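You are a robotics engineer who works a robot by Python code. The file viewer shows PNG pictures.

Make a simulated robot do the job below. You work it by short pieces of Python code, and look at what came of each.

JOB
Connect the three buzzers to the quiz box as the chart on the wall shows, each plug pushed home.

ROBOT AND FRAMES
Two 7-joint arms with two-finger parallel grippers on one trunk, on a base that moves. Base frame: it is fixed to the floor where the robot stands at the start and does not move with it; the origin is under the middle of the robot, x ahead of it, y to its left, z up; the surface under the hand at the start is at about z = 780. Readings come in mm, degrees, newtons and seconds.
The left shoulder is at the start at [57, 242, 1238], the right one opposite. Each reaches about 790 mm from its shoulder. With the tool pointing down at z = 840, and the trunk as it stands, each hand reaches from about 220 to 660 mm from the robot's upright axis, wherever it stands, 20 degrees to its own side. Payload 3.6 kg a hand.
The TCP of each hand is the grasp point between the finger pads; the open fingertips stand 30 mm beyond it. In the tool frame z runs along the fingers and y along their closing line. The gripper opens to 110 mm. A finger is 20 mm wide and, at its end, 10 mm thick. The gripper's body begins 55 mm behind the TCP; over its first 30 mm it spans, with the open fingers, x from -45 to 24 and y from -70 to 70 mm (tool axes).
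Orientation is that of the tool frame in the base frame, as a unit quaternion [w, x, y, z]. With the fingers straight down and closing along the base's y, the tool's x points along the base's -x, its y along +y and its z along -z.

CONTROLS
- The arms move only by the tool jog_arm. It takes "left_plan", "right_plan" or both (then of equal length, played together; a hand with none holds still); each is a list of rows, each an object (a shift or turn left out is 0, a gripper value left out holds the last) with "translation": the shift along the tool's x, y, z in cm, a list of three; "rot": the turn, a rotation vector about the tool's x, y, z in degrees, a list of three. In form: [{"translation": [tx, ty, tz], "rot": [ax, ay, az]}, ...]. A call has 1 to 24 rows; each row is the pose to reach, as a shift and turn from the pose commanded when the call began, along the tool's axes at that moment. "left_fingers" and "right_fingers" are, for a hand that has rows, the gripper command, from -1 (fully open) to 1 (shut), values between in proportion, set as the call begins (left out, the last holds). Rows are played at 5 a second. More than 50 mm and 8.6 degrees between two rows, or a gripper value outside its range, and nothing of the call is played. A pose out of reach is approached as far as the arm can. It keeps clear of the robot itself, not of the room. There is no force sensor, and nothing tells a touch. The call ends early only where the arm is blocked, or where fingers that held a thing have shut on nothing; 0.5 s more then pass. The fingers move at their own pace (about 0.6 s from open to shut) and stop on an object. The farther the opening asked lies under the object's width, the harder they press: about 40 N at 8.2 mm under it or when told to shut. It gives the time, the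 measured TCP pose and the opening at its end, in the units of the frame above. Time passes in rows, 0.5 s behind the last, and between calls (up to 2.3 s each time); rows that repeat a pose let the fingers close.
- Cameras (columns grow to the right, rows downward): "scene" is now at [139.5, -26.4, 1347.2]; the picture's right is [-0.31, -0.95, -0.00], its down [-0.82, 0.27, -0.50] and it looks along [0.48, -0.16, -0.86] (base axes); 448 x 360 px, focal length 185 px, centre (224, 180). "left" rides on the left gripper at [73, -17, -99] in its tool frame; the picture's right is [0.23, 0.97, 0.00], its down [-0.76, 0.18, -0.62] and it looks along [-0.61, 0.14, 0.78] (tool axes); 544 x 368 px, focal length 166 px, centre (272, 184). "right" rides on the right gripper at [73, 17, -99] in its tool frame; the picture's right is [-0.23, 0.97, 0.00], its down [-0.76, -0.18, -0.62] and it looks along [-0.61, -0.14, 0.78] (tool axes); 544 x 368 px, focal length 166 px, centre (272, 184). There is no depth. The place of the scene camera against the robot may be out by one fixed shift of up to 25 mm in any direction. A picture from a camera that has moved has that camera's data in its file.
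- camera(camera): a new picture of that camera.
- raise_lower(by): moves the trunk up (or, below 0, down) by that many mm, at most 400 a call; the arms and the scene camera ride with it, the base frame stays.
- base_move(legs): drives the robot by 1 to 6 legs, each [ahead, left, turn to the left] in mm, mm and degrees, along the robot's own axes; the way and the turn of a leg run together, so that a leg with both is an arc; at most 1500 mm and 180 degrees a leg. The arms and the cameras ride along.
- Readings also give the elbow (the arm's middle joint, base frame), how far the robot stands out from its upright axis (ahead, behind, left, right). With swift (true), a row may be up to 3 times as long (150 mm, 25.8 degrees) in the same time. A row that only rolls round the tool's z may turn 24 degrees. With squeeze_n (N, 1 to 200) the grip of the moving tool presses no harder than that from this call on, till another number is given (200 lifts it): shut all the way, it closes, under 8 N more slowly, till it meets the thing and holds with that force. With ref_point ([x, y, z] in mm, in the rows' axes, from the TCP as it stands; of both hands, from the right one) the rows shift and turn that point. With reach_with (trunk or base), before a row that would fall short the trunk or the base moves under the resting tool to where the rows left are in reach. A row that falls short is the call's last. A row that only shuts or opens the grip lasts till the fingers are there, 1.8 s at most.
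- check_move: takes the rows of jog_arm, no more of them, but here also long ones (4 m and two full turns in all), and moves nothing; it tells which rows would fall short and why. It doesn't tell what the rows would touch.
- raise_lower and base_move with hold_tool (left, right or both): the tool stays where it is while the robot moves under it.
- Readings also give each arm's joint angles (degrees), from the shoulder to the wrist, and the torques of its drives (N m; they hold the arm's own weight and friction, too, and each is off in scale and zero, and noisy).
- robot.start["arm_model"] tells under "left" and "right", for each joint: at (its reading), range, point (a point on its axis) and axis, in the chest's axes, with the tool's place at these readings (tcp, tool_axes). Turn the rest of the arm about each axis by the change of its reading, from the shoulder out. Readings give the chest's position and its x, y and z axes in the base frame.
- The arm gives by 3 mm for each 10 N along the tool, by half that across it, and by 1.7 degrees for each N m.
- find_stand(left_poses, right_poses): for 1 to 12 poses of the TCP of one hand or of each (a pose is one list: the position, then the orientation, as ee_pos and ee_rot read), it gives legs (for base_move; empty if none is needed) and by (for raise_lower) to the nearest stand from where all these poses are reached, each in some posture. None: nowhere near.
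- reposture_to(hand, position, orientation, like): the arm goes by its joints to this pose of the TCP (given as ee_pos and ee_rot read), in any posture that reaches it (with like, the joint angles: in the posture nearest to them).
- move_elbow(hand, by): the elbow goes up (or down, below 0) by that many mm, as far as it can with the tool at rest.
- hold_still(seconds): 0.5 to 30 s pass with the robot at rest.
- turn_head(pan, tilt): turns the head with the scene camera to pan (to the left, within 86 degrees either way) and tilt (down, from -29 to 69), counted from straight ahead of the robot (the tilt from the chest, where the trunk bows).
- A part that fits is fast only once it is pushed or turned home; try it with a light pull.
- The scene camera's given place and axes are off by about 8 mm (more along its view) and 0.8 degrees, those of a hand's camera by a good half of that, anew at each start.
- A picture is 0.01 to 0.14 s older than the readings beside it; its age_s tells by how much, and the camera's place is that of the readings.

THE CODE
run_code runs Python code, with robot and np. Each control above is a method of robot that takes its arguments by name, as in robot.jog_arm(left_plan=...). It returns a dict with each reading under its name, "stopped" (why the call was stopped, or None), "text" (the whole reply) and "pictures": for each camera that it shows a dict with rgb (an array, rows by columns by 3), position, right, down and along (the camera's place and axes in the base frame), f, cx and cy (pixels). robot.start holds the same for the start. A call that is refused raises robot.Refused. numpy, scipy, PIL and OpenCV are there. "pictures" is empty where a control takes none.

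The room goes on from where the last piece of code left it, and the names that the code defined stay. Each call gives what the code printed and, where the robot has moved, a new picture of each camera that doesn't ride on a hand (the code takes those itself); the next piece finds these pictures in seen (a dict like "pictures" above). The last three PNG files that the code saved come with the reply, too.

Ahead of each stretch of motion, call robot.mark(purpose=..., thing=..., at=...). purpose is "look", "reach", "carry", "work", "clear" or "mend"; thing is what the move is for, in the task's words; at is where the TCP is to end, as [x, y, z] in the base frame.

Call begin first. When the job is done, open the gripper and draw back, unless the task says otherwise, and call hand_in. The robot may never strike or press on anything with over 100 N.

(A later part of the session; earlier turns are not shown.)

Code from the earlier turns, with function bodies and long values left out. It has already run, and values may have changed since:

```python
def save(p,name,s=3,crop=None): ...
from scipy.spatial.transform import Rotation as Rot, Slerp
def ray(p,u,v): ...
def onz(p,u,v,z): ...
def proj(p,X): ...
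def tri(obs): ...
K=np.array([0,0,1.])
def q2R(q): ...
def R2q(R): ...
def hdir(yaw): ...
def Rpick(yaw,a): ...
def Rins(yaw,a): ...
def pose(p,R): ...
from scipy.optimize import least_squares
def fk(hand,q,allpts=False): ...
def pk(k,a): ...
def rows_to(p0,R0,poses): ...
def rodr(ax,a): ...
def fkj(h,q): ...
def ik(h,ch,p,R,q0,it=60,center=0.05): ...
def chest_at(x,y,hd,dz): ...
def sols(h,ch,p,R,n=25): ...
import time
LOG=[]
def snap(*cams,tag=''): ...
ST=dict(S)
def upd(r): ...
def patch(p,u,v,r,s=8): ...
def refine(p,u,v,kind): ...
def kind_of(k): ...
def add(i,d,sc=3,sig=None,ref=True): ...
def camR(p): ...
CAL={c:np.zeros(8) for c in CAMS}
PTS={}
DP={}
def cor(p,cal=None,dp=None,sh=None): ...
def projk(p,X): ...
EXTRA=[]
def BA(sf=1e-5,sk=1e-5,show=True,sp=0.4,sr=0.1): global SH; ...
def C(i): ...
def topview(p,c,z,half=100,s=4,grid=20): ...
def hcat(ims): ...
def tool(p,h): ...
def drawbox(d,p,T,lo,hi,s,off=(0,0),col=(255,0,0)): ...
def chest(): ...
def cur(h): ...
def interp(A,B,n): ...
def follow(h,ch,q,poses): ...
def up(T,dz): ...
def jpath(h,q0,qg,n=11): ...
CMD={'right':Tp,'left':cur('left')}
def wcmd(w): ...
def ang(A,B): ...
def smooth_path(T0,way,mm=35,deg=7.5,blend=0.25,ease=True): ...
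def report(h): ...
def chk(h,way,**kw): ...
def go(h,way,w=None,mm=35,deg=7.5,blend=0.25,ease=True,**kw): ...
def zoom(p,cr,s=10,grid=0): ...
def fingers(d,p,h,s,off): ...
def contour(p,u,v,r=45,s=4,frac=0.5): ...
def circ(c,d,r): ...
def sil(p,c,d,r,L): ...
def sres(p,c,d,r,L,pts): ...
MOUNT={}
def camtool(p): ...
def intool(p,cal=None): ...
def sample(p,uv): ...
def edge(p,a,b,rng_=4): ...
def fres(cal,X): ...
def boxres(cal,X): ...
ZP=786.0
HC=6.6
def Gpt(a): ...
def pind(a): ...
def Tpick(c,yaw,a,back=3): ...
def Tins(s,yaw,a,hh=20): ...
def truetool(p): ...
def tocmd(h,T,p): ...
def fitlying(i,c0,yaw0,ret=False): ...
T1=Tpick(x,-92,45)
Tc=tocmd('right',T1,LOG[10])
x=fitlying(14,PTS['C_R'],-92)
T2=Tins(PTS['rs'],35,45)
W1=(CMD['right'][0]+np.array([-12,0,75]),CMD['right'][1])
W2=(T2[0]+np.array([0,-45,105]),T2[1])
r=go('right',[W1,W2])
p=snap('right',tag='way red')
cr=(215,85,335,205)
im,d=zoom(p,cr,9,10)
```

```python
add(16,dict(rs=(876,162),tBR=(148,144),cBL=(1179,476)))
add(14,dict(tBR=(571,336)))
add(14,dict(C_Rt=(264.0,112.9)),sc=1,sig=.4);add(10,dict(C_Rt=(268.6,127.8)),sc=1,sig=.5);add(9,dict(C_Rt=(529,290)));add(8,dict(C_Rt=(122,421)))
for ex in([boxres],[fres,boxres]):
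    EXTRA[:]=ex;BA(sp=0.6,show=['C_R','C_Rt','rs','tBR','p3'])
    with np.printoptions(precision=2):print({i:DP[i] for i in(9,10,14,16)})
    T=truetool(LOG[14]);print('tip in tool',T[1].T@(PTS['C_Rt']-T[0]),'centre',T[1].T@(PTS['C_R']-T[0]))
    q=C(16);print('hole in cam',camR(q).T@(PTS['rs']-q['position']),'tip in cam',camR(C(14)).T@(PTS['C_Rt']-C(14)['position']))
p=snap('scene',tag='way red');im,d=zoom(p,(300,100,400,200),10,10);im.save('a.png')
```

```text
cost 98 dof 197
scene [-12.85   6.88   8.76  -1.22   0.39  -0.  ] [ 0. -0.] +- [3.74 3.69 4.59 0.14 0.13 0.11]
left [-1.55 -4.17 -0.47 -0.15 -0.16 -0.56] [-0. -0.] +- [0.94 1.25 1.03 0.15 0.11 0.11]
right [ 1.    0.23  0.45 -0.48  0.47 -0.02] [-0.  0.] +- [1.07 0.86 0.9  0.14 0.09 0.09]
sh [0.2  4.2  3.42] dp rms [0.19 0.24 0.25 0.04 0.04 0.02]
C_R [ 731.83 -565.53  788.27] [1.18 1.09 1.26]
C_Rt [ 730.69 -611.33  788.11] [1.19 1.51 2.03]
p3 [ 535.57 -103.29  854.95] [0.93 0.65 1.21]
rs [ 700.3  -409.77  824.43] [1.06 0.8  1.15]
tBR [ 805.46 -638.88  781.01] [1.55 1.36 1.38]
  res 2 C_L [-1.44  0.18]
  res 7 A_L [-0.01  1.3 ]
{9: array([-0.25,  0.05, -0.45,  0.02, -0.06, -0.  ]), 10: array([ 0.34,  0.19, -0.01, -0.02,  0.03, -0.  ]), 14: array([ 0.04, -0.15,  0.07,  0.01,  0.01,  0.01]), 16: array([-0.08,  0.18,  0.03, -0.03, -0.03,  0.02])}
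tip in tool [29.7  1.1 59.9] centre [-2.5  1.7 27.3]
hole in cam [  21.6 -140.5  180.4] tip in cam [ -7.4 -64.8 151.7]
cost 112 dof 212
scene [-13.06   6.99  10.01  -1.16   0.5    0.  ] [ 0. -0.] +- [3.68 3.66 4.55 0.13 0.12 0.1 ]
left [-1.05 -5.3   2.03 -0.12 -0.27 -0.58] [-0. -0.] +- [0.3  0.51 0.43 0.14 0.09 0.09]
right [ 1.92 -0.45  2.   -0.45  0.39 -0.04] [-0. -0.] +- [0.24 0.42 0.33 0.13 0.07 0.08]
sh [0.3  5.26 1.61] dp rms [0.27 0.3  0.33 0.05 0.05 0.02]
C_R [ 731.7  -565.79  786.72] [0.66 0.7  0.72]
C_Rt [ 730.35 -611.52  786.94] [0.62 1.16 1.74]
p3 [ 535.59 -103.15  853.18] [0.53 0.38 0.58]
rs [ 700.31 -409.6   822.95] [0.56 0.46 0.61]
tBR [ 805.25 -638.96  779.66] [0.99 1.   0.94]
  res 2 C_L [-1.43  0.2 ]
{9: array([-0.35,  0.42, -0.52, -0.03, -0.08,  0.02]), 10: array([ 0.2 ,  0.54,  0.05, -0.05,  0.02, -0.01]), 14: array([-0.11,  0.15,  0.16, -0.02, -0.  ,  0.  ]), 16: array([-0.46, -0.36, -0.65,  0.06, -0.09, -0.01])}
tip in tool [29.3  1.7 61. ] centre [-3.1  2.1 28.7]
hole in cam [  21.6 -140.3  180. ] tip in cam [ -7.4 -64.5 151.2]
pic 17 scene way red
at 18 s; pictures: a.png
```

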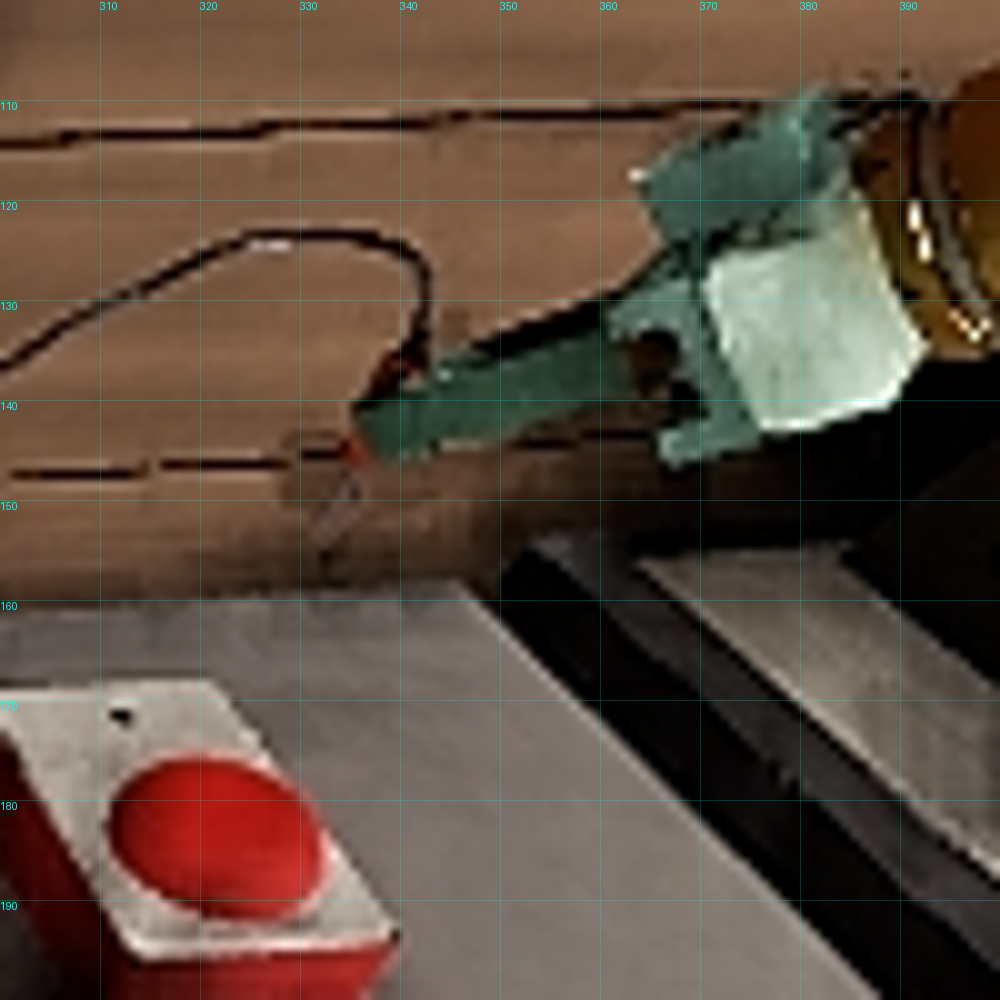

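```python
EXTRA[:]=[lambda c,X:fres(c,X)/3,boxres]
BA(sp=0.6,show=['C_R','C_Rt','rs','tBR','p3'])
ZP=PTS['C_R'][2]
def campt(p,u,v,z): return np.array([(u-p['cx'])/p['f'],(v-p['cy'])/p['f'],1])*z
def c2w(p,x): q=cor(p);return q['position']+camR(q)@x
TIP=campt(LOG[16],262.5,111.7,150.7)
tw=c2w(LOG[16],TIP);print(tw)
d=PTS['rs']+K*10-tw
Th=(CMD['right'][0]+d,CMD['right'][1])
r=go('right',[up(Th,25),Th],mm=25)
p=snap('right',tag='hover red');print(ST['chest position'],c2w(p,TIP))
def showins(p,hole,TIP,name='a.png',cr=None):
    q=cor(p);tw=c2w(p,TIP);u,v=proj(q,tw)
    cr=cr or (int(u)-40,int(v)-30,int(u)+50,int(v)+80);im,d=zoom(p,cr,10,10)
    for X,col in((hole,(0,255,0)),(tw,(255,255,0)),(np.r_[tw[:2],hole[2]],(255,0,255))):
        a=(proj(q,X)-cr[:2])*10;d.ellipse([a[0]-3,a[1]-3,a[0]+3,a[1]+3],fill=col)
    im.save(name)
showins(p,PTS['rs'],TIP);save(p,'right.png',3)
```

```text
cost 105 dof 212
scene [-13.     7.11   9.3   -1.18   0.47  -0.01] [ 0. -0.] +- [3.69 3.67 4.58 0.13 0.12 0.1 ]
left [-1.03 -5.14  0.86 -0.14 -0.23 -0.58] [-0. -0.] +- [0.5  0.88 0.76 0.14 0.1  0.1 ]
right [ 1.68 -0.29  1.08 -0.47  0.42 -0.04] [-0.  0.] +- [0.41 0.65 0.6  0.13 0.08 0.08]
sh [0.24 4.89 2.2 ] dp rms [0.2  0.26 0.27 0.04 0.05 0.02]
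C_R [ 731.6  -565.75  787.45] [0.73 0.82 0.86]
C_Rt [ 730.33 -611.55  787.52] [0.69 1.27 1.8 ]
p3 [ 535.26 -103.16  853.97] [0.67 0.44 0.76]
rs [ 700.13 -409.7   823.61] [0.63 0.55 0.75]
tBR [ 805.24 -639.04  780.3 ] [1.06 1.11 1.04]
  res 2 C_L [-1.43  0.19]
  res 7 A_L [0.03 1.28]
[ 700.3 -456.8  895.6]
right t 19.7 pos [ 682.7 -421.   898.5] err [ 0.2 -0.5 -0.8] ang 0.15 w 11.8 q [87.3, 126.9, -101.3, 106.1, 135.6, -30.9, -39.9] elb [311.3, -533.8, 1153.6] tq [-2.42, 4.72, 7.96, -0.29, 0.15, 0.44, 0.06]
pic 18 right hover red
[128.6, -35.7, 1121.4] [ 700.3 -407.7  834.6]
at 20 s; pictures: scene, a.png, right.png
```

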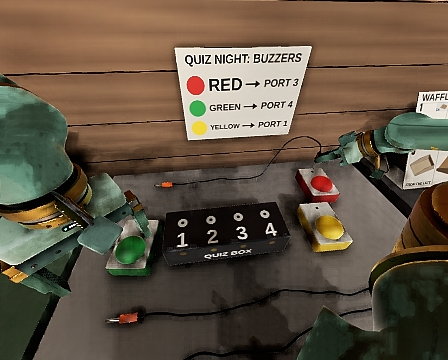

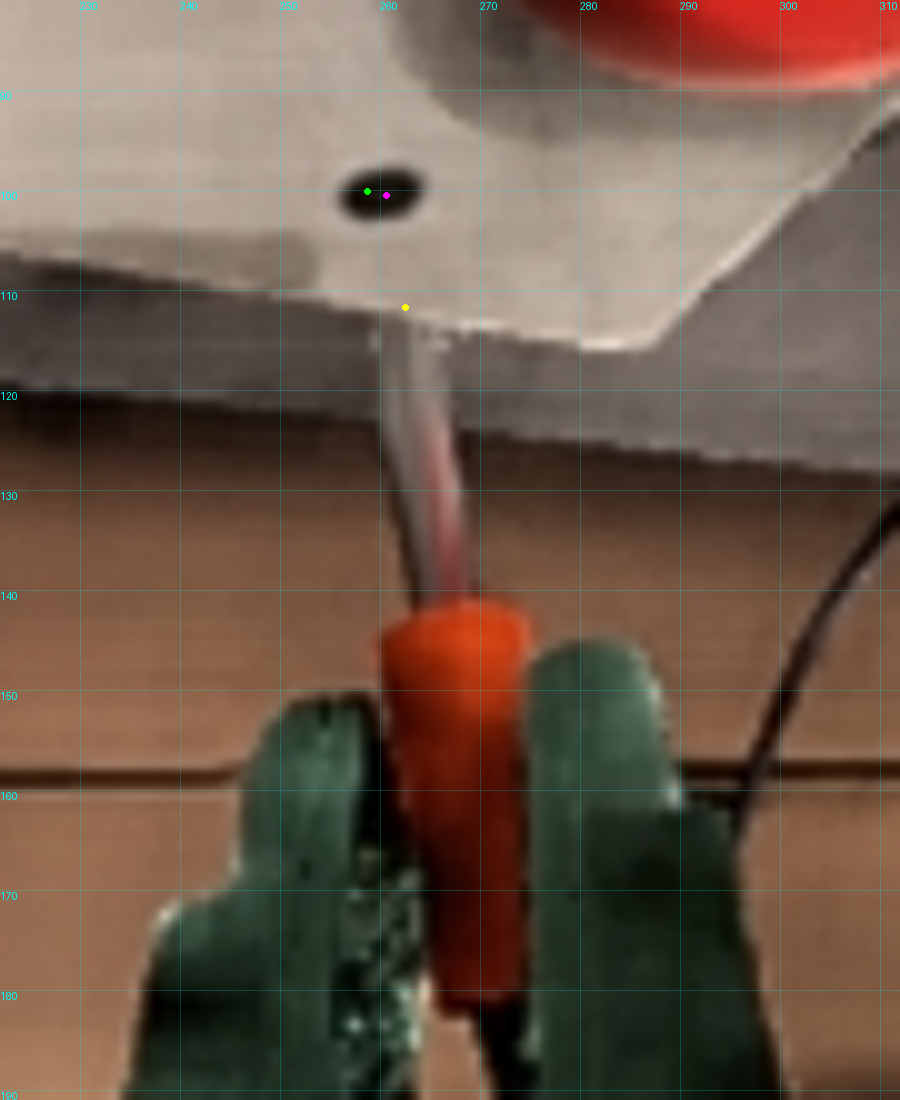

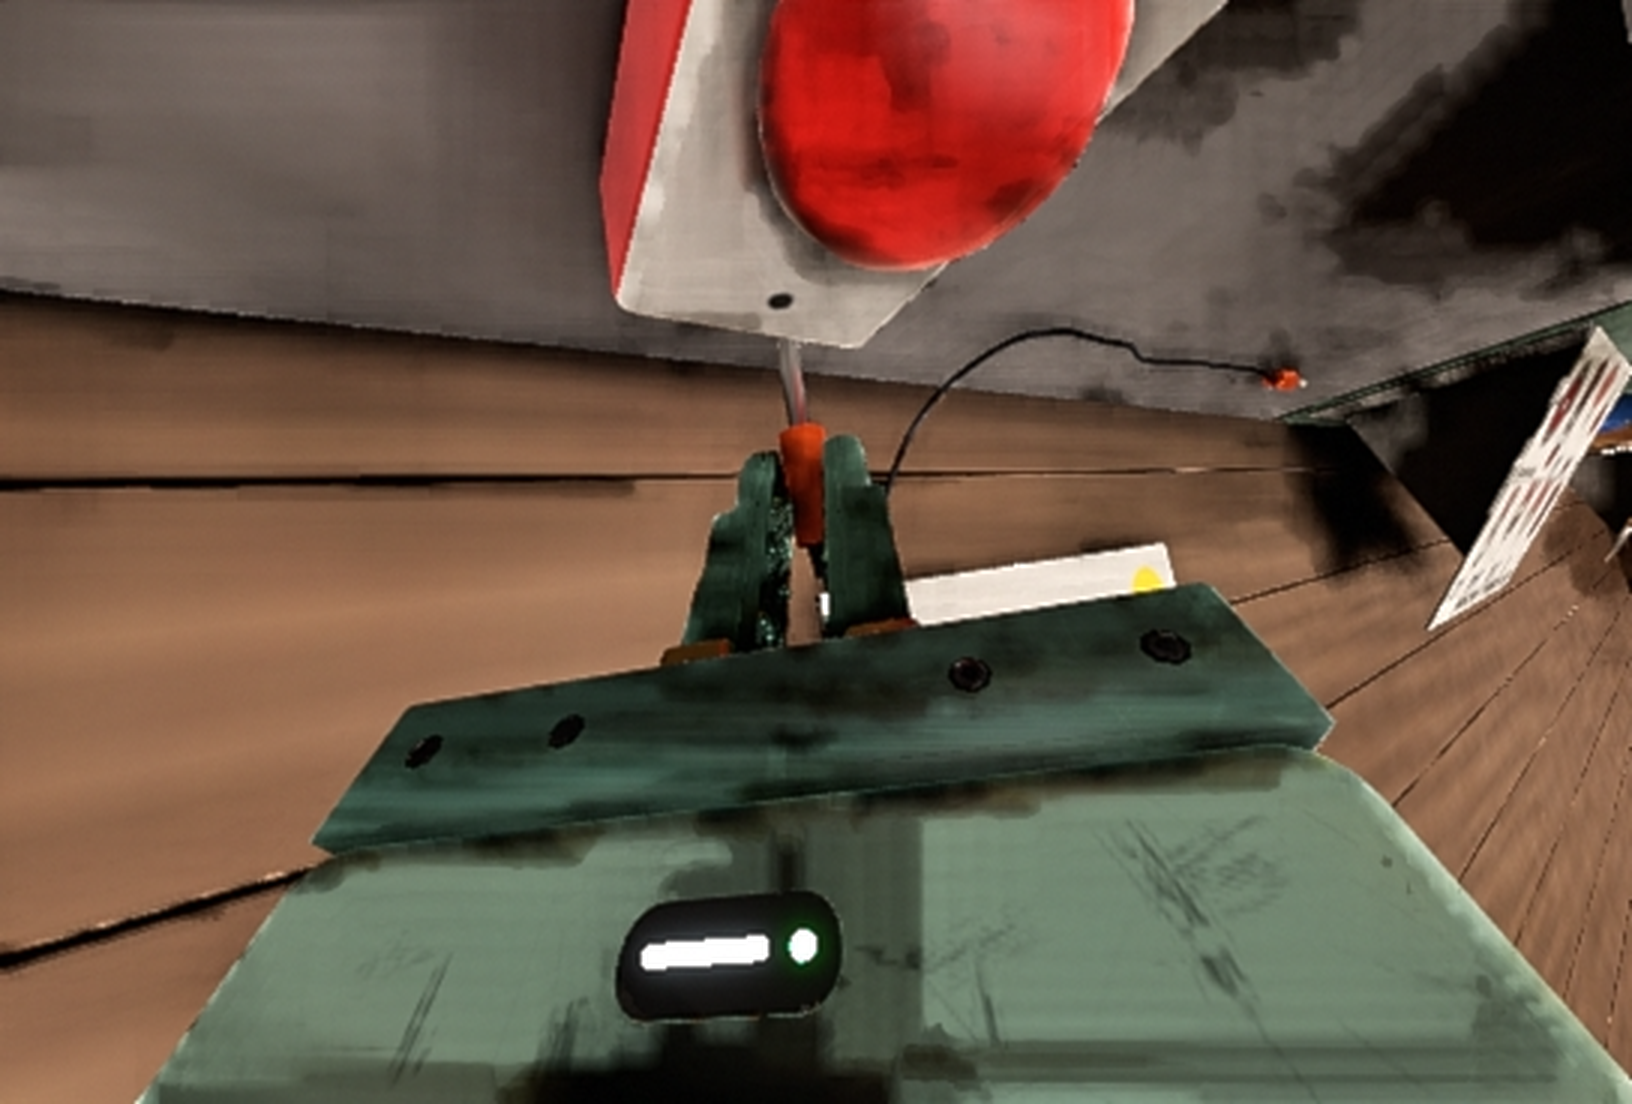

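```python
add(18,dict(rs=(780,301),cBL=(1164,543)))
for p in LOG:
    p.setdefault('raw',{k:np.array(p[k]) for k in('position','right','down','along')})
WT=0.5
def fuse(p,w=None):
    w=WT if w is None else w
    p.setdefault('raw',{k:np.array(p[k]) for k in('position','right','down','along')})
    if p['cam']=='scene':return
    T=tool(p,p['cam']);o,Rm=MOUNT[p['cam']]
    R=Rot.from_matrix([camR(p['raw']),T[1]@Rm]).mean(weights=[1-w+1e-9,w+1e-9]).as_matrix()
    p.update(position=(1-w)*p['raw']['position']+w*(T[0]+T[1]@o),right=R[:,0],down=R[:,1],along=R[:,2])
for w in(0,1,0.5):
    for p in LOG:fuse(p,w)
    BA(sp=0.5,show=False);print(w,PTS['rs'],PTS['rs']-c2w(LOG[18],TIP),camR(C(14)).T@(PTS['C_Rt']-C(14)['position']),CAL['right'])
_snap=snap
def snap(*cams,tag=''):
    n=len(LOG);r=_snap(*cams,tag=tag)
    for p in LOG[n:]:fuse(p)
    return r
```

```text
cost 110 dof 216
0 [ 699.9 -409.3  824.1] [ -0.5  -0.8 -10.6] [ -7.4 -64.7 151.5] [ 1.6 -0.1  0.9 -0.5  0.4 -0.1 -0.   0. ]
cost 115 dof 216
1 [ 699.  -409.   823.2] [ -0.7  -0.8 -10.4] [ -7.3 -64.8 151.3] [ 1.6 -0.8  1.5 -0.5  0.4 -0.1  0.   0. ]
cost 104 dof 216
0.5 [ 699.4 -409.1  823.7] [ -0.6  -0.8 -10.5] [ -7.4 -64.7 151.4] [ 1.6 -0.5  1.2 -0.5  0.4 -0.1 -0.   0. ]
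at 20 s; pictures: none, as the robot has not moved
```

```python
def sh(h,d): return (CMD[h][0]+np.array(d,float),CMD[h][1])
robot.mark(purpose='work',thing="plug into the red buzzer's socket",at=[float(v) for v in CMD['right'][0]+np.array([-.6,-.8,-41])])
r=go('right',[sh('right',[-.6,-.8,-6]),sh('right',[-.6,-.8,-20])],mm=6,blend=0,ease=False)
p=snap('right',tag='start in red');print(ST['chest position'],c2w(p,TIP)-PTS['rs'])
showins(p,PTS['rs'],TIP)
```

```text
right t 20.9 pos [ 681.1 -422.5  879.4] err [-0.8 -1.2  0.1] ang 0.49 w 11.8 q [90.0, 125.9, -105.6, 104.9, 135.5, -29.5, -42.4] elb [314.2, -532.7, 1145.6] tq [-2.42, 3.23, 7.86, -1.19, 0.01, 0.72, -0.01]
pic 19 right start in red
[128.6, -35.7, 1121.3] [-1.8  0.5 -8.2]
at 21 s; pictures: scene, a.png
```

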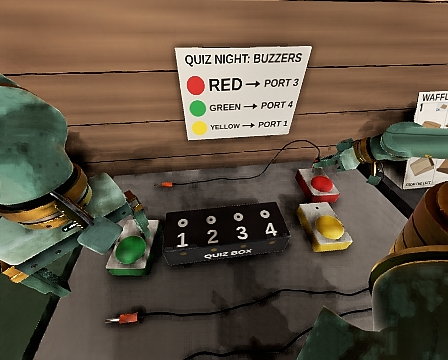

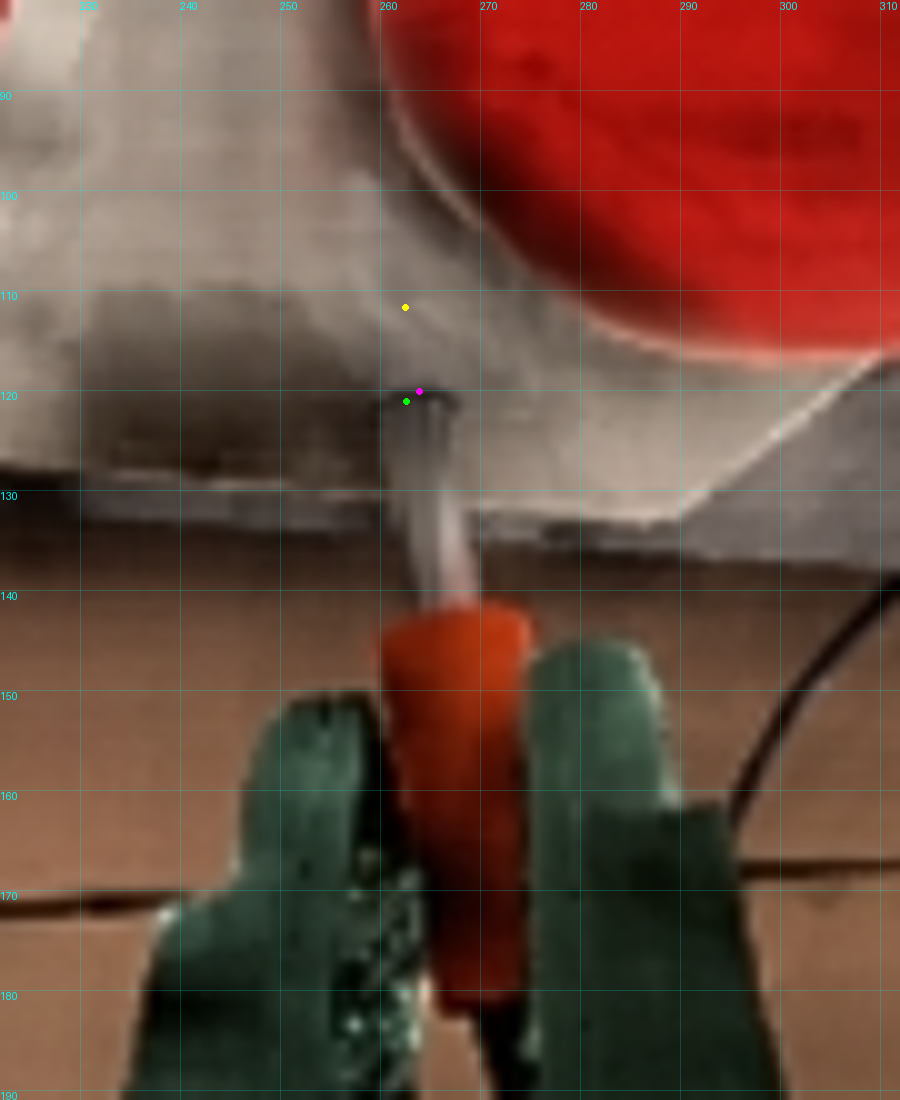

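```python
r=go('right',[sh('right',[0.3,0.3,-25.5])],mm=6,blend=0,ease=False)
p=snap('right',tag='home red');print(ST['chest position'],c2w(p,TIP)-PTS['rs'])
showins(p,PTS['rs'],TIP);save(p,'right.png',2)
```

```text
right t 22.2 pos [ 682.1 -422.8  858.2] err [-0.1 -1.8  4.4] ang 0.35 w 11.8 q [93.9, 124.6, -111.0, 103.1, 135.5, -27.6, -45.8] elb [317.9, -533.3, 1129.9] tq [-3.24, 0.8, 4.91, -1.16, -0.33, 0.53, -0.01]
pic 20 right home red
[126.9, -35.0, 1122.3] [ -0.7  -0.  -30.1]
at 22 s; pictures: scene, a.png, right.png
```

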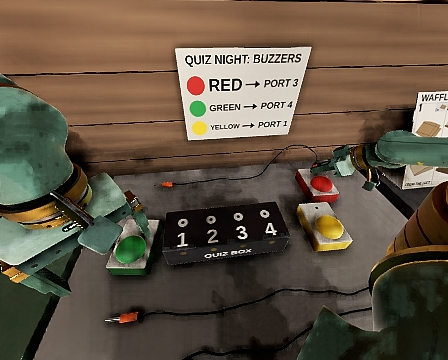

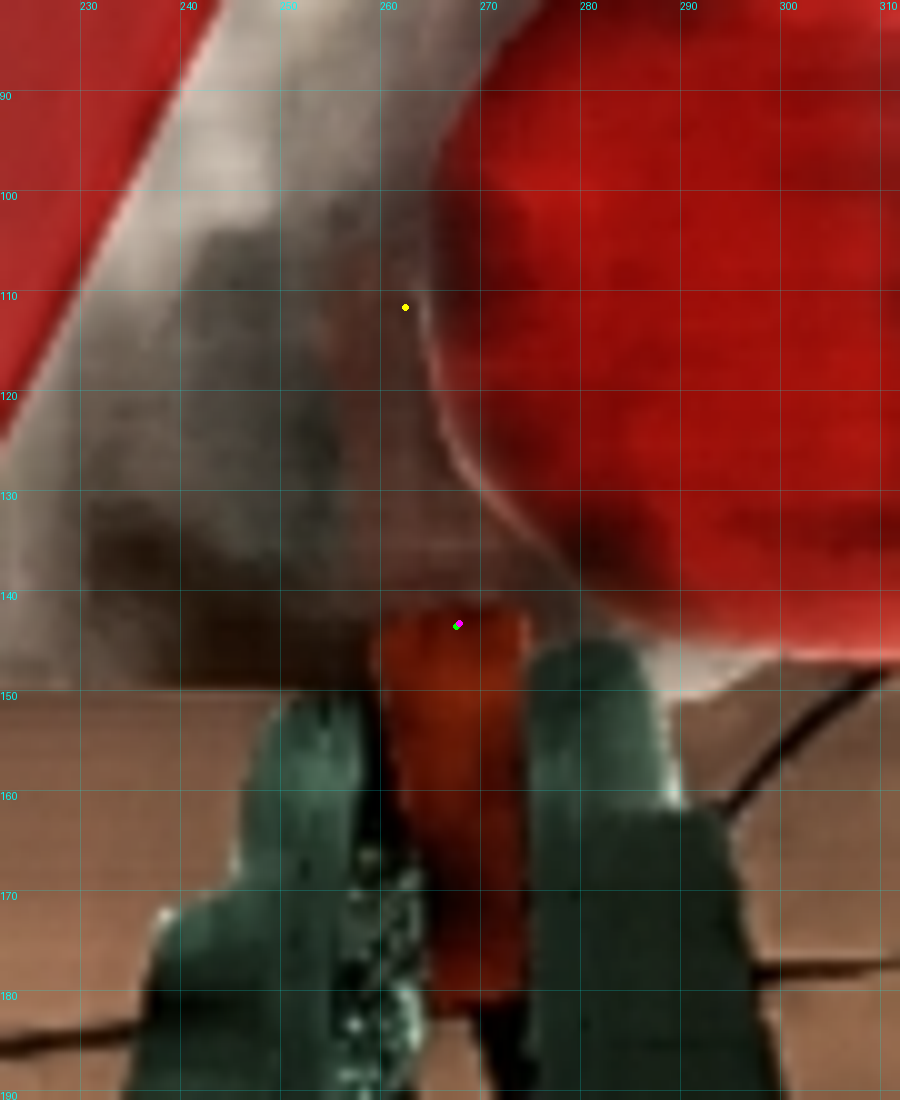

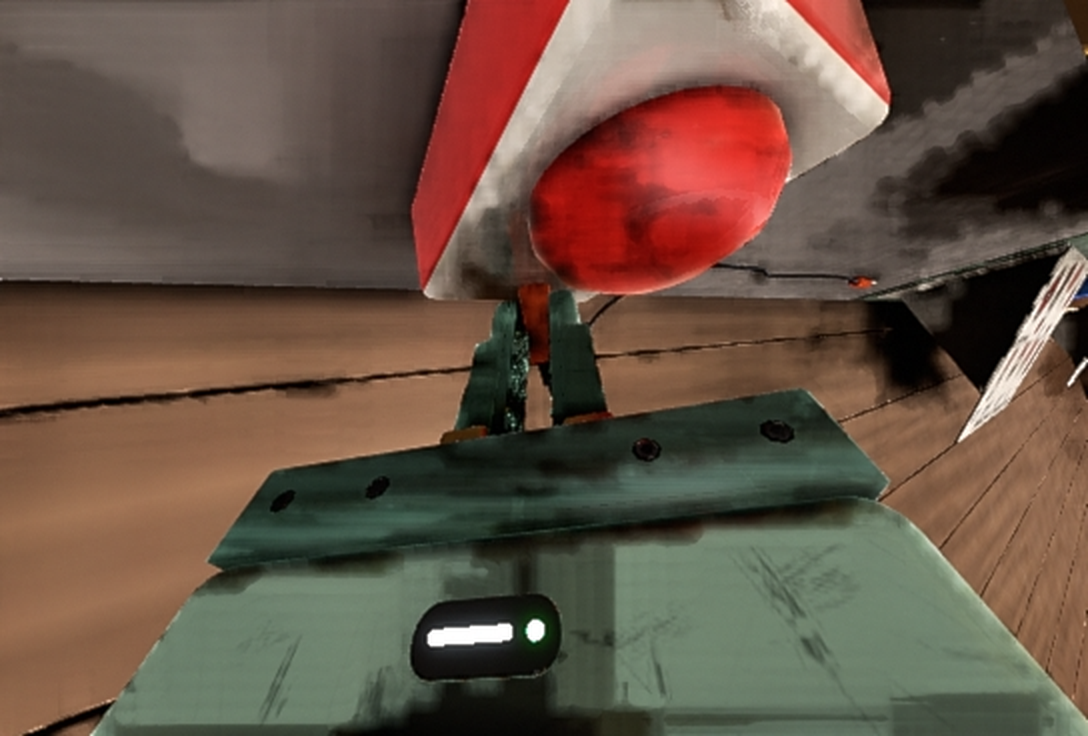

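```python
r=go('right',[sh('right',[0,-0.7,6.4])],mm=7,blend=0,ease=False)
p=snap('right',tag='pull red');print(ST['chest position'],c2w(p,TIP)-PTS['rs'])
def cmp(ids,cr,s=10,name='a.png',gam=0.7):
    ims=[]
    for i in ids:
        q=dict(LOG[i]);q['rgb']=255*(np.asarray(q['rgb'])/255.)**gam;ims.append(zoom(q,cr,s,10)[0])
    hcat(ims).save(name)
cmp([20,21],(200,95,310,170),8)
```

```text
right t 22.9 pos [ 682.9 -422.   859.2] err [ 0.7 -0.3 -1. ] ang 0.19 w 11.8 q [92.9, 124.6, -110.1, 103.4, 134.9, -27.4, -45.0] elb [319.5, -530.7, 1132.9] tq [-1.13, 2.92, 9.23, 0.16, 0.39, 0.91, 0.07]
pic 21 right pull red
[128.8, -36.2, 1120.0] [ -0.   -0.6 -29. ]
at 23 s; pictures: scene, a.png
```

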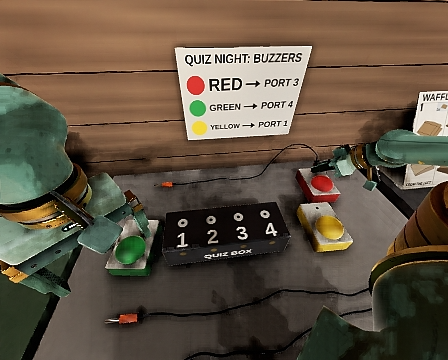

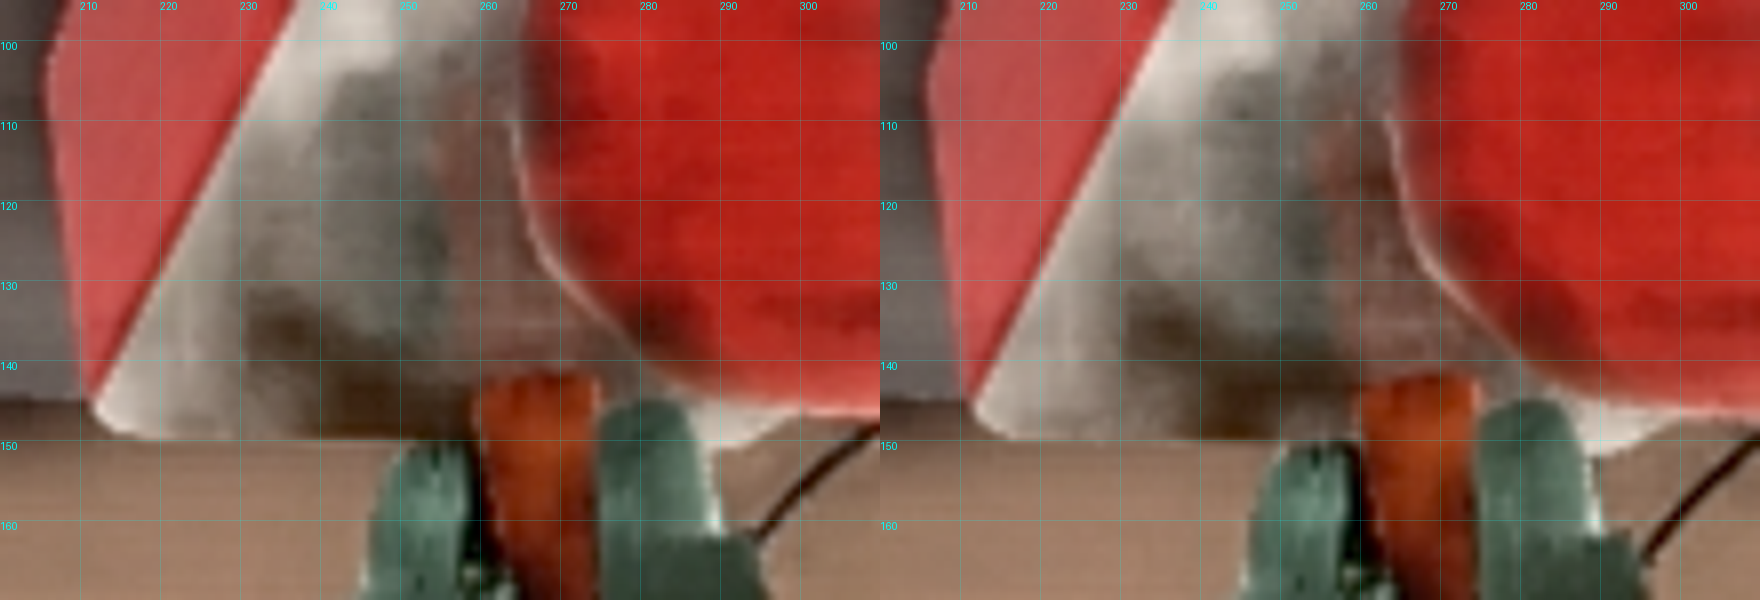

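```python
p=snap('scene',tag='red in')
uv=refine(p,165,184.5,'plug');cL=onz(cor(p),*uv,ZP);print(cL,PTS['C_L'],onz(C(21),*refine(LOG[21],431,141,'plug'),ZP))
topview(cor(p),cL,ZP,80,4).save('a.png')
h='right';ch=chest()
for a in(45,52):
  T3=Tpick(cL,90,a)
  Wa=(CMD[h][0]-hdir(35)*45+K*55,CMD[h][1]);Wb=(np.array([640,-300,985.]),interp(Wa,T3,3)[0][1]);Wc=(T3[0]+np.array([-25,-30,125]),T3[1])
  path=smooth_path(CMD[h],[Wa,Wb,Wc,up(T3,45)],mm=42,deg=8.2);print(len(path))
  o=follow(h,ch,np.array(ST[h+'_joint angles']),path+[T3]);print(max(x[1] for x in o),min(x[2] for x in o),o[-1][0],o[-1][3])
  for yaw in(-90,-60,-30,0,45,90):
    T4=Tins(PTS['p3'],yaw,a)
    way=[up(T3,90),up(T4,100),T4]
    o2=follow(h,ch,o[-1][0],smooth_path(T3,way))
    t=robot.check_move(right_plan=rows_to(*CMD[h],[Wa,Wb,Wc,T3]+way))['text']
    print(a,yaw,round(max(x[1] for x in o2)),round(min(x[2] for x in o2)),o2[-1][0],o2[-1][3],t[:170])
```

```text
pic 22 scene red in
[755.7  98.7 787.4] [754.8 103.6 787. ] [756.3 109.9 787.4]
23
6.406809536273693e-13 8.61506228778262 [ 68.   45.9 -63.6  68.9 116.4 -56.  144.7] [ 570.1 -269.3  993.7]
45 -90 344 0 [ 148.4  -11.6 -147.   120.   164.   -64.6  172. ] [ 424.2  -24.3 1317.1] right hand would fall short: row 6, 7 (row 6: joint 3, 7 at its end (1 is at the shoulder); short by 172.0 mm and 65.0 degrees; another posture of the arm reaches the las
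45 -60 267 0 [ 153.9  -23.  -147.   132.4  142.   -44.6  172. ] [ 363.     3.4 1320.9] right hand would fall short: row 6, 7 (row 6: joint 3, 7 at its end (1 is at the shoulder); short by 151.0 mm and 53.0 degrees; the last pose is in reach with the trunk m
45 -30 345 0 [ 148.9  -18.9 -147.   144.    94.   -59.   172. ] [ 393.7    0.6 1309.7] right hand would fall short: row 6, 7 (row 6: joint 3, 7 at its end (1 is at the shoulder); short by 118.0 mm and 42.0 degrees; the last pose is in reach with the trunk m
45 0 185 0 [ 116.    48.4 -135.   144.    89.9 -135.3  172. ] [ 593.6 -269.3 1148.7] right hand would fall short: row 6, 7 (row 6: joint 4, 7 at its end (1 is at the shoulder); short by 73.0 mm and 28.0 degrees; the last pose is in reach with the trunk mo
45 45 322 0 [  74.9  105.  -100.2  144.    26.8  -60.1   91.1] [ 426.6 -500.  1135.5] right hand would fall short: row 6, 7 (row 6: joint 4 at its end (1 is at the shoulder); short by 88.0 mm and 40.0 degrees; the last pose is in reach with the trunk moved
45 90 0 2 [ 69.7 105.6 -85.7 138.3 112.3 -29.3 -33.2] [ 429.1 -497.6 1147.7] every row is in reach
23
6.894947159220897e-13 11.622887590977967 [ 63.2  46.3 -59.1  68.3 122.5 -52.  134.6] [ 562.3 -278.   980.4]
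52 -90 332 0 [ 151.7   -7.  -147.   124.1  160.1  -57.5  172. ] [ 431.6  -49.1 1333.8] right hand would fall short: row 6, 7 (row 6: joint 3, 7 at its end (1 is at the shoulder); short by 161.0 mm and 61.0 degrees; another posture of the arm reaches the las
52 -60 271 0 [ 155.7  -17.1 -147.   135.3  135.4  -40.3  172. ] [ 380.9  -20.1 1337. ] right hand would fall short: row 6, 7 (row 6: joint 3, 7 at its end (1 is at the shoulder); short by 134.0 mm and 47.0 degrees; another posture of the arm reaches the las
52 -30 259 0 [ 145.8    3.9 -147.   144.    96.   -72.2  172. ] [ 486.3  -82.7 1313.3] right hand would fall short: row 6, 7 (row 6: joint 3, 7 at its end (1 is at the shoulder); short by 80.0 mm and 28.0 degrees; the last pose is in reach with the trunk mo
52 0 156 0 [ 108.7   59.2 -122.1  144.    89.3 -131.7  172. ] [ 582.5 -321.2 1120.8] right hand would fall short: row 6, 7 (row 6: joint 4 at its end (1 is at the shoulder); short by 63.0 mm and 24.0 degrees; the last pose is in reach with the trunk moved
52 45 255 0 [ 68.  101.5 -85.3 144.   45.3 -65.4  87.6] [ 446.8 -488.8 1136.6] right hand would fall short: row 6, 7 (row 6: joint 4 at its end (1 is at the shoulder); short by 72.0 mm and 33.0 degrees; the last pose is in reach with the trunk moved
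52 90 0 2 [ 53.9 104.4 -67.1 139.9 103.6 -34.7 -16.8] [ 445.6 -486.3 1162. ] every row is in reach
at 23 s; pictures: scene, a.png
```

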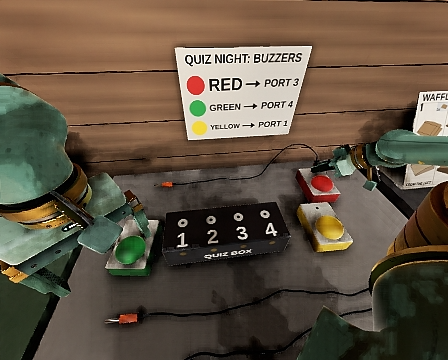

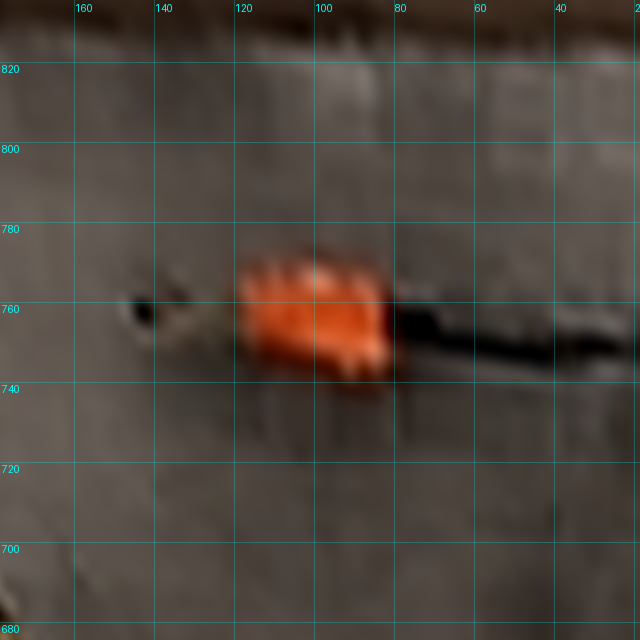

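```python
bx,by_,bh=ST['robot x, y, heading'];Rz=rodr(K,np.radians(bh));CHB=(Rz.T@(ch[0]-np.array([bx,by_,0])),Rz.T@ch[1])
def chest_at(x,y,hd):
    Rz=rodr(K,np.radians(hd));return Rz@CHB[0]+np.array([x,y,0]),Rz@CHB[1]
def ride(T,s0,s1):
    Rz=rodr(K,np.radians(s1[2]-s0[2]));return Rz@(T[0]-np.r_[s0[:2],0])+np.r_[s1[:2],0],Rz@T[1]
def ev(h,ch,q,T0,way):
    o=follow(h,ch,q,smooth_path(T0,way,mm=45,deg=10));return o[-1][0],max(x[1] for x in o),min(x[2] for x in o),min(x[3][2] for x in o),o[-1][3]
a=50;t0=time.time()
for st in[(0,-60,0),(-70,-60,0),(-120,-100,0)]:
    c2=chest_at(*st);print('STAND',st)
    for h,pk_,py,sk,yaws in(('right','B_R',-92,'ys',(10,40)),('right','A_R',-90,'p4',(10,40)),('left','B_L',90,'p1',(-10,-40)),('left','A_L',90,'gs',(-10,-40))):
        Ta=Tpick(PTS[pk_],py,a);n=0
        for q,m,el in sols(h,c2,*Ta,14):
            if el[2]<1000 or n>=2:continue
            n+=1;s=''
            for y in yaws:
                Tb=Tins(PTS[sk],y,a);q2,e,mm_,ez,el2=ev(h,c2,q,Ta,[up(Ta,80),up(Tb,90),Tb]);s+=' | %d: e%d m%d %s'%(y,e,mm_,q2.round())
            print(pk_,q.round(),round(m),el.round(),s)
    for y in(-30,0,30,60):
        print('p3',y,[(q.round().tolist(),round(m)) for q,m,el in sols('right',c2,*Tins(PTS['p3'],y,a),14) if el[2]>980][:3])
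print(time.time()-t0)
```

```text
STAND (0, -60, 0)
B_R [  93.   65. -121.  127.  104. -144.   41.] 17 [ 249. -576. 1076.]  | 10: e0 m9 [ 75.  68. -81. 124.  57. -66.  76.] | 40: e0 m9 [ 75.  73. -79. 113.  88. -46.  13.]
B_R [ -58.  137.   19.  127.   95. -106.   35.] 8 [ 327. -512. 1167.]  | 10: e0 m9 [-50. 125.  32. 124.  42. -45. 103.] | 40: e0 m9 [-45. 121.  25. 113.  84. -12.  18.]
A_R [ 101.   51. -137.  136.  111. -141.   61.] 8 [ 310. -534. 1091.]  | 10: e4 m0 [ 87.  40. -90. 126.  65. -96. 110.] | 40: e3 m0 [ 80.  51. -80. 123.  70. -68.  56.]
A_R [ -65.  144.   25.  136. -153.  114.  158.] 1 [ 356. -479. 1146.]  | 10: e464 m0 [ -66.  143.   95.  133. -164.  118.  172.] | 40: e457 m0 [ -66.  130.   92.  132. -155.   81.  172.]
B_L [ 106.   10. -131.  112. -136.  125.  149.] 16 [ 409.  213. 1115.]  | -10: e298 m0 [  52.   32.  -49.  130. -164.  112.  172.] | -40: e3 m0 [  49.   35.  -41.  121. -164.   95.  168.]
p3 -30 [([122.0, -3.0, -125.0, 102.0, -136.0, 95.0, -71.0], 20), ([112.0, 3.0, -115.0, 102.0, 99.0, -110.0, 168.0], 4)]
p3 0 [([122.0, 10.0, -126.0, 116.0, -151.0, 80.0, -82.0], 13)]
p3 30 [([84.0, 35.0, -86.0, 120.0, 64.0, -83.0, 84.0], 24), ([108.0, 31.0, -113.0, 120.0, -155.0, 65.0, -119.0], 9)]
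p3 60 [([101.0, 40.0, -104.0, 112.0, 82.0, -44.0, 32.0], 32), ([122.0, 32.0, -130.0, 112.0, -116.0, 23.0, -151.0], 17)]
STAND (-70, -60, 0)
B_R [  93.   58. -116.  114.  102. -138.   28.] 26 [ 211. -555. 1074.]  | 10: e0 m20 [ 76.  59. -78. 108.  63. -64.  66.] | 40: e0 m20 [ 74.  61. -72.  96.  96. -52.   4.]
B_R [ 112.   49. -141.  114. -159.  117.  125.] 5 [ 246. -528. 1130.]  | 10: e55 m0 [  41.   41.  -26.  108. -164.   89.  172.] | 40: e0 m3 [  71.   61.  -69.   96. -113.   54.  156.]
A_R [ 101.   49. -129.  124.  111. -138.   46.] 18 [ 248. -526. 1092.]  | 10: e0 m13 [ 86.  37. -86. 111.  64. -87.  95.] | 40: e0 m13 [ 81.  44. -77. 106.  76. -64.  43.]
A_R [ 111.   41. -143.  124. -157.  121.  137.] 4 [ 273. -498. 1132.]  | 10: e236 m0 [  56.   28.  -47.  115. -164.  104.  172.] | 40: e0 m0 [  58.   34.  -46.  106. -155.   86.  166.]
B_L [ 104.   11. -128.   98.  130. -129.   44.] 19 [ 338.  218. 1106.]  | -10: e0 m18 [ 87.  34. -87. 108.  65. -86.  95.] | -40: e0 m18 [ 80.  42. -76. 104.  76. -65.  42.]
B_L [ 107.    9. -133.   98. -134.  121.  137.] 14 [ 339.  204. 1123.]  | -10: e238 m0 [  57.   27.  -48.  113. -164.  104.  172.] | -40: e0 m0 [  59.   32.  -47.  104. -155.   86.  167.]
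A_L [ 105.   20. -134.  123. -143.  126.  152.] 13 [ 329.  264. 1112.]  | -10: e115 m0 [  48.   34.  -35.  105. -164.   91.  172.] | -40: e0 m10 [  65.   48.  -56.   94. -129.   65.  159.]
p3 -30 [([117.0, -2.0, -125.0, 86.0, -135.0, 90.0, -83.0], 21)]
p3 0 [([78.0, 19.0, -75.0, 102.0, 64.0, -110.0, 110.0], 42), ([117.0, 12.0, -123.0, 102.0, -146.0, 73.0, -94.0], 18)]
p3 30 [([110.0, 28.0, -115.0, 105.0, -143.0, 53.0, -125.0], 21)]
p3 60 [([75.0, 32.0, -67.0, 94.0, 90.0, -70.0, 14.0], 50)]
STAND (-120, -100, 0)
B_R [  97.   46. -118.  103.  107. -134.   26.] 29 [ 210. -551. 1079.]  | 10: e0 m24 [ 78.  48. -77.  96.  64. -66.  64.] | 40: e0 m24 [ 75.  49. -68.  85.  94. -57.   5.]
B_R [ 110.   38. -138.  103. -151.  115.  125.] 9 [ 235. -522. 1129.]  | 10: e70 m0 [  52.   34.  -35.   96. -164.   87.  172.] | 40: e0 m7 [  74.   49.  -67.   85. -117.   58.  154.]
A_R [ 102.   38. -127.  113.  115. -133.   41.] 20 [ 237. -519. 1098.]  | 10: e0 m16 [ 87.  26. -85.  95.  65. -83.  89.] | 40: e0 m16 [ 82.  33. -75.  92.  78. -65.  38.]
A_R [ 110.   32. -139.  113. -148.  119.  135.] 8 [ 253. -493. 1132.]  | 10: e224 m0 [  62.   20.  -51.  100. -164.   99.  172.] | 40: e0 m0 [  67.   26.  -53.   92. -152.   80.  167.]
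B_L [ 101.   18. -124.   90.  123. -131.   34.] 23 [ 281.  211. 1094.]  | -10: e0 m20 [ 85.  36. -82.  98.  65. -78.  80.] | -40: e0 m21 [ 80.  41. -72.  91.  84. -63.  26.]
B_L [ 107.   13. -134.   90. -136.  118.  128.] 13 [ 286.  188. 1123.]  | -10: e163 m0 [  59.   27.  -45.  101. -164.   96.  172.] | -40: e0 m4 [  70.   37.  -57.   91. -139.   73.  164.]
A_L [ 105.   29. -131.  117.  121. -130.   50.] 16 [ 260.  273. 1108.]  | -10: e0 m14 [ 79.  46. -76.  90.  66. -63.  58.] | -40: e0 m14 [ 75.  46. -66.  77.  98. -59.  -2.]
A_L [ 109.   26. -137.  117. -145.  122.  142.] 10 [ 267.  256. 1128.]  | -10: e39 m0 [  54.   33.  -35.   90. -164.   84.  172.] | -40: e0 m10 [  77.   47.  -70.   77. -111.   57.  148.]
p3 -30 [([90.0, -5.0, -88.0, 63.0, 76.0, -115.0, 136.0], 18)]
p3 0 [([86.0, 10.0, -83.0, 83.0, 64.0, -97.0, 104.0], 33)]
p3 30 [([112.0, 16.0, -118.0, 88.0, -130.0, 44.0, -129.0], 29)]
p3 60 [([100.0, 22.0, -102.0, 77.0, 109.0, -43.0, 2.0], 45)]
5.364694595336914
at 23 s; pictures: none, as the robot has not moved
```

```python
h='right';A=50
robot.mark(purpose='clear',thing="plug in the red buzzer",at=[float(v) for v in CMD[h][0]-K*1.5])
r=go(h,[sh(h,[0.3,0,-1.5])],w=40)
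T3=Tpick((755,101),88,A)
Wa=(CMD[h][0]-hdir(35)*50+K*50,CMD[h][1]);Wb=(np.array([630,-300,985.]),interp(Wa,T3,3)[0][1]);Wc=(T3[0]+np.array([-30,-40,135]),T3[1])
robot.mark(purpose='reach',thing="other plug of the red buzzer's lead",at=[float(v) for v in T3[0]])
r=go(h,[Wa,Wb,Wc,(T3[0]+np.array([-3,-8,50]),T3[1])],mm=42,deg=8.2)
p=snap('right',tag='pre C_L');save(p,'right.png',2);print(ST['chest position'])
im,d=zoom(p,(215,95,335,205),9,10);im.save('a.png')
x=fitlying(p['id'],(755,101),88)
```

```text
right t 23.8 pos [ 683.  -421.8  859.1] err [ 0.5 -0.1  0.4] ang 0.19 w 39.9 q [92.9, 124.4, -110.2, 103.3, 134.9, -27.3, -45.0] elb [319.5, -530.7, 1132.9] tq [-1.92, 3.06, 7.11, -0.27, 0.22, 0.37, 0.02]
right t 29.7 pos [750.8  75.7 856.1] err [-0.6  1.1 -1.7] ang 0.19 w 39.9 q [67.9, 51.7, -60.9, 78.5, 116.1, -53.5, 149.9] elb [569.7, -298.9, 1007.5] tq [14.36, 5.43, 7.08, 2.84, 0.3, 0.64, 0.06]
pic 23 right pre C_L
[128.9, -35.8, 1118.7]
lying 23 [755.19  99.63  83.73   6.41  33.68] 0.84
at 30 s; pictures: scene, right.png, a.png
```

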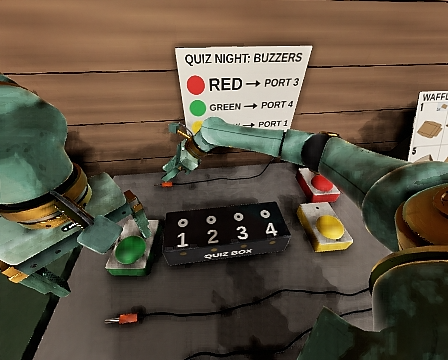

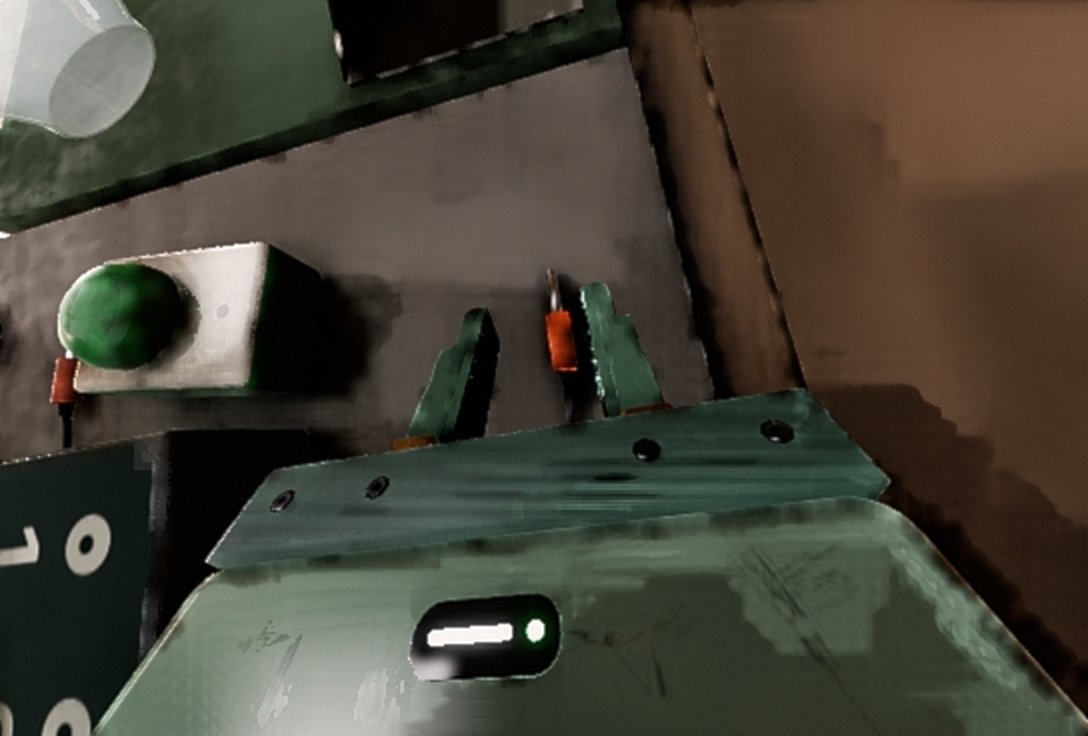

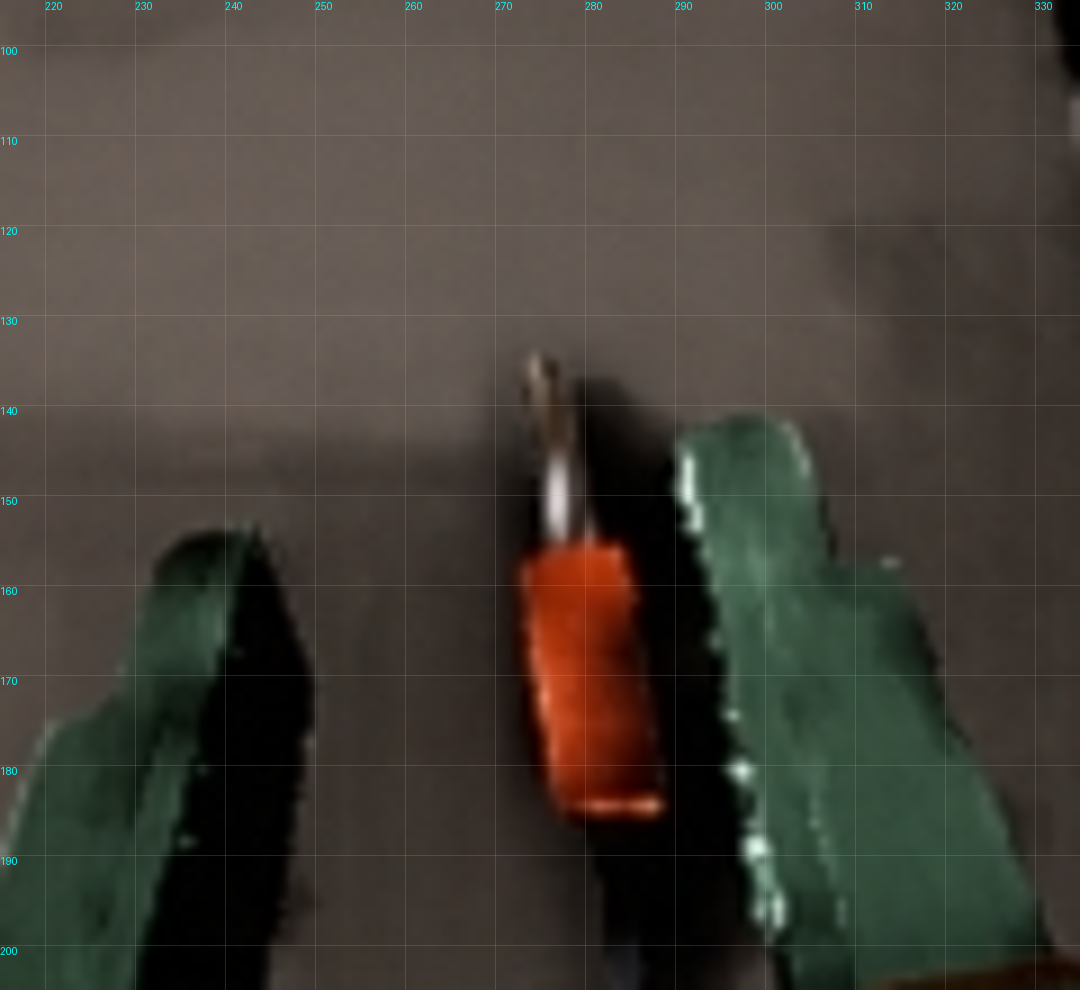

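```python
add(23,dict(p1=(87,544)),sc=2)
BA(sp=0.5,show=['p1','p3','C_R'])
def plugfrom(i,tip,back):
    q=C(i);t=onz(q,*tip,ZP);b=onz(q,*back,ZP);d=t-b;L=np.linalg.norm(d);d/=L;yaw=np.degrees(np.arctan2(d[1],d[0]));c=(t+b)/2-d*15
    print('plug',c,'yaw %.1f len %.1f'%(yaw,L),'tip',t);return c,yaw
c,yaw=plugfrom(23,(275.0,134.0),(282.5,185.7))
T3=Tpick(c,yaw,A,back=4);print(T3[0],truetool(LOG[23])[0]-CMD[h][0])
r=go(h,[up(T3,20),up(T3,0.3)],mm=20)
p=snap('right',tag='at C_L');print(truetool(p)[0],ST['chest position'])
cmp([p['id']],(215,95,335,205),9)
```

```text
cost 106 dof 218
scene [-13.17   7.56   8.65  -1.21   0.42  -0.04] [ 0. -0.] +- [3.65 3.63 4.52 0.13 0.12 0.1 ]
left [-0.65 -5.17  0.48 -0.14 -0.21 -0.61] [-0. -0.] +- [0.47 0.85 0.67 0.14 0.1  0.09]
right [ 1.7  -0.13  1.12 -0.47  0.45 -0.09] [-0.  0.] +- [0.39 0.52 0.5  0.12 0.07 0.08]
sh [0.36 4.45 2.45] dp rms [0.15 0.21 0.15 0.04 0.04 0.03]
C_R [ 731.36 -565.05  787.38] [0.68 0.68 0.7 ]
p1 [539.46  37.32 854.13] [0.72 0.44 0.57]
p3 [ 534.76 -102.69  854.14] [0.58 0.35 0.57]
  res 2 C_L [-1.5   0.18]
  res 7 A_L [0.26 1.31]
plug [756.1  98.3 787.4] yaw 87.0 len 65.1 tip [758.7 145.7 787.4]
[755.1  78.9 807.8] [ 0.1  0.6 -0.4]
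right t 30.9 pos [755.5  77.5 808.7] err [ 0.4 -1.4  0.6] ang 0.18 w 39.9 q [63.3, 47.6, -59.7, 72.0, 116.0, -49.8, 142.6] elb [562.5, -281.3, 981.6] tq [14.68, 5.68, 6.43, 3.11, 0.29, 0.61, 0.05]
pic 24 right at C_L
[756.7  77.6 808.8] [128.8, -36.0, 1118.8]
at 31 s; pictures: scene, a.png
```

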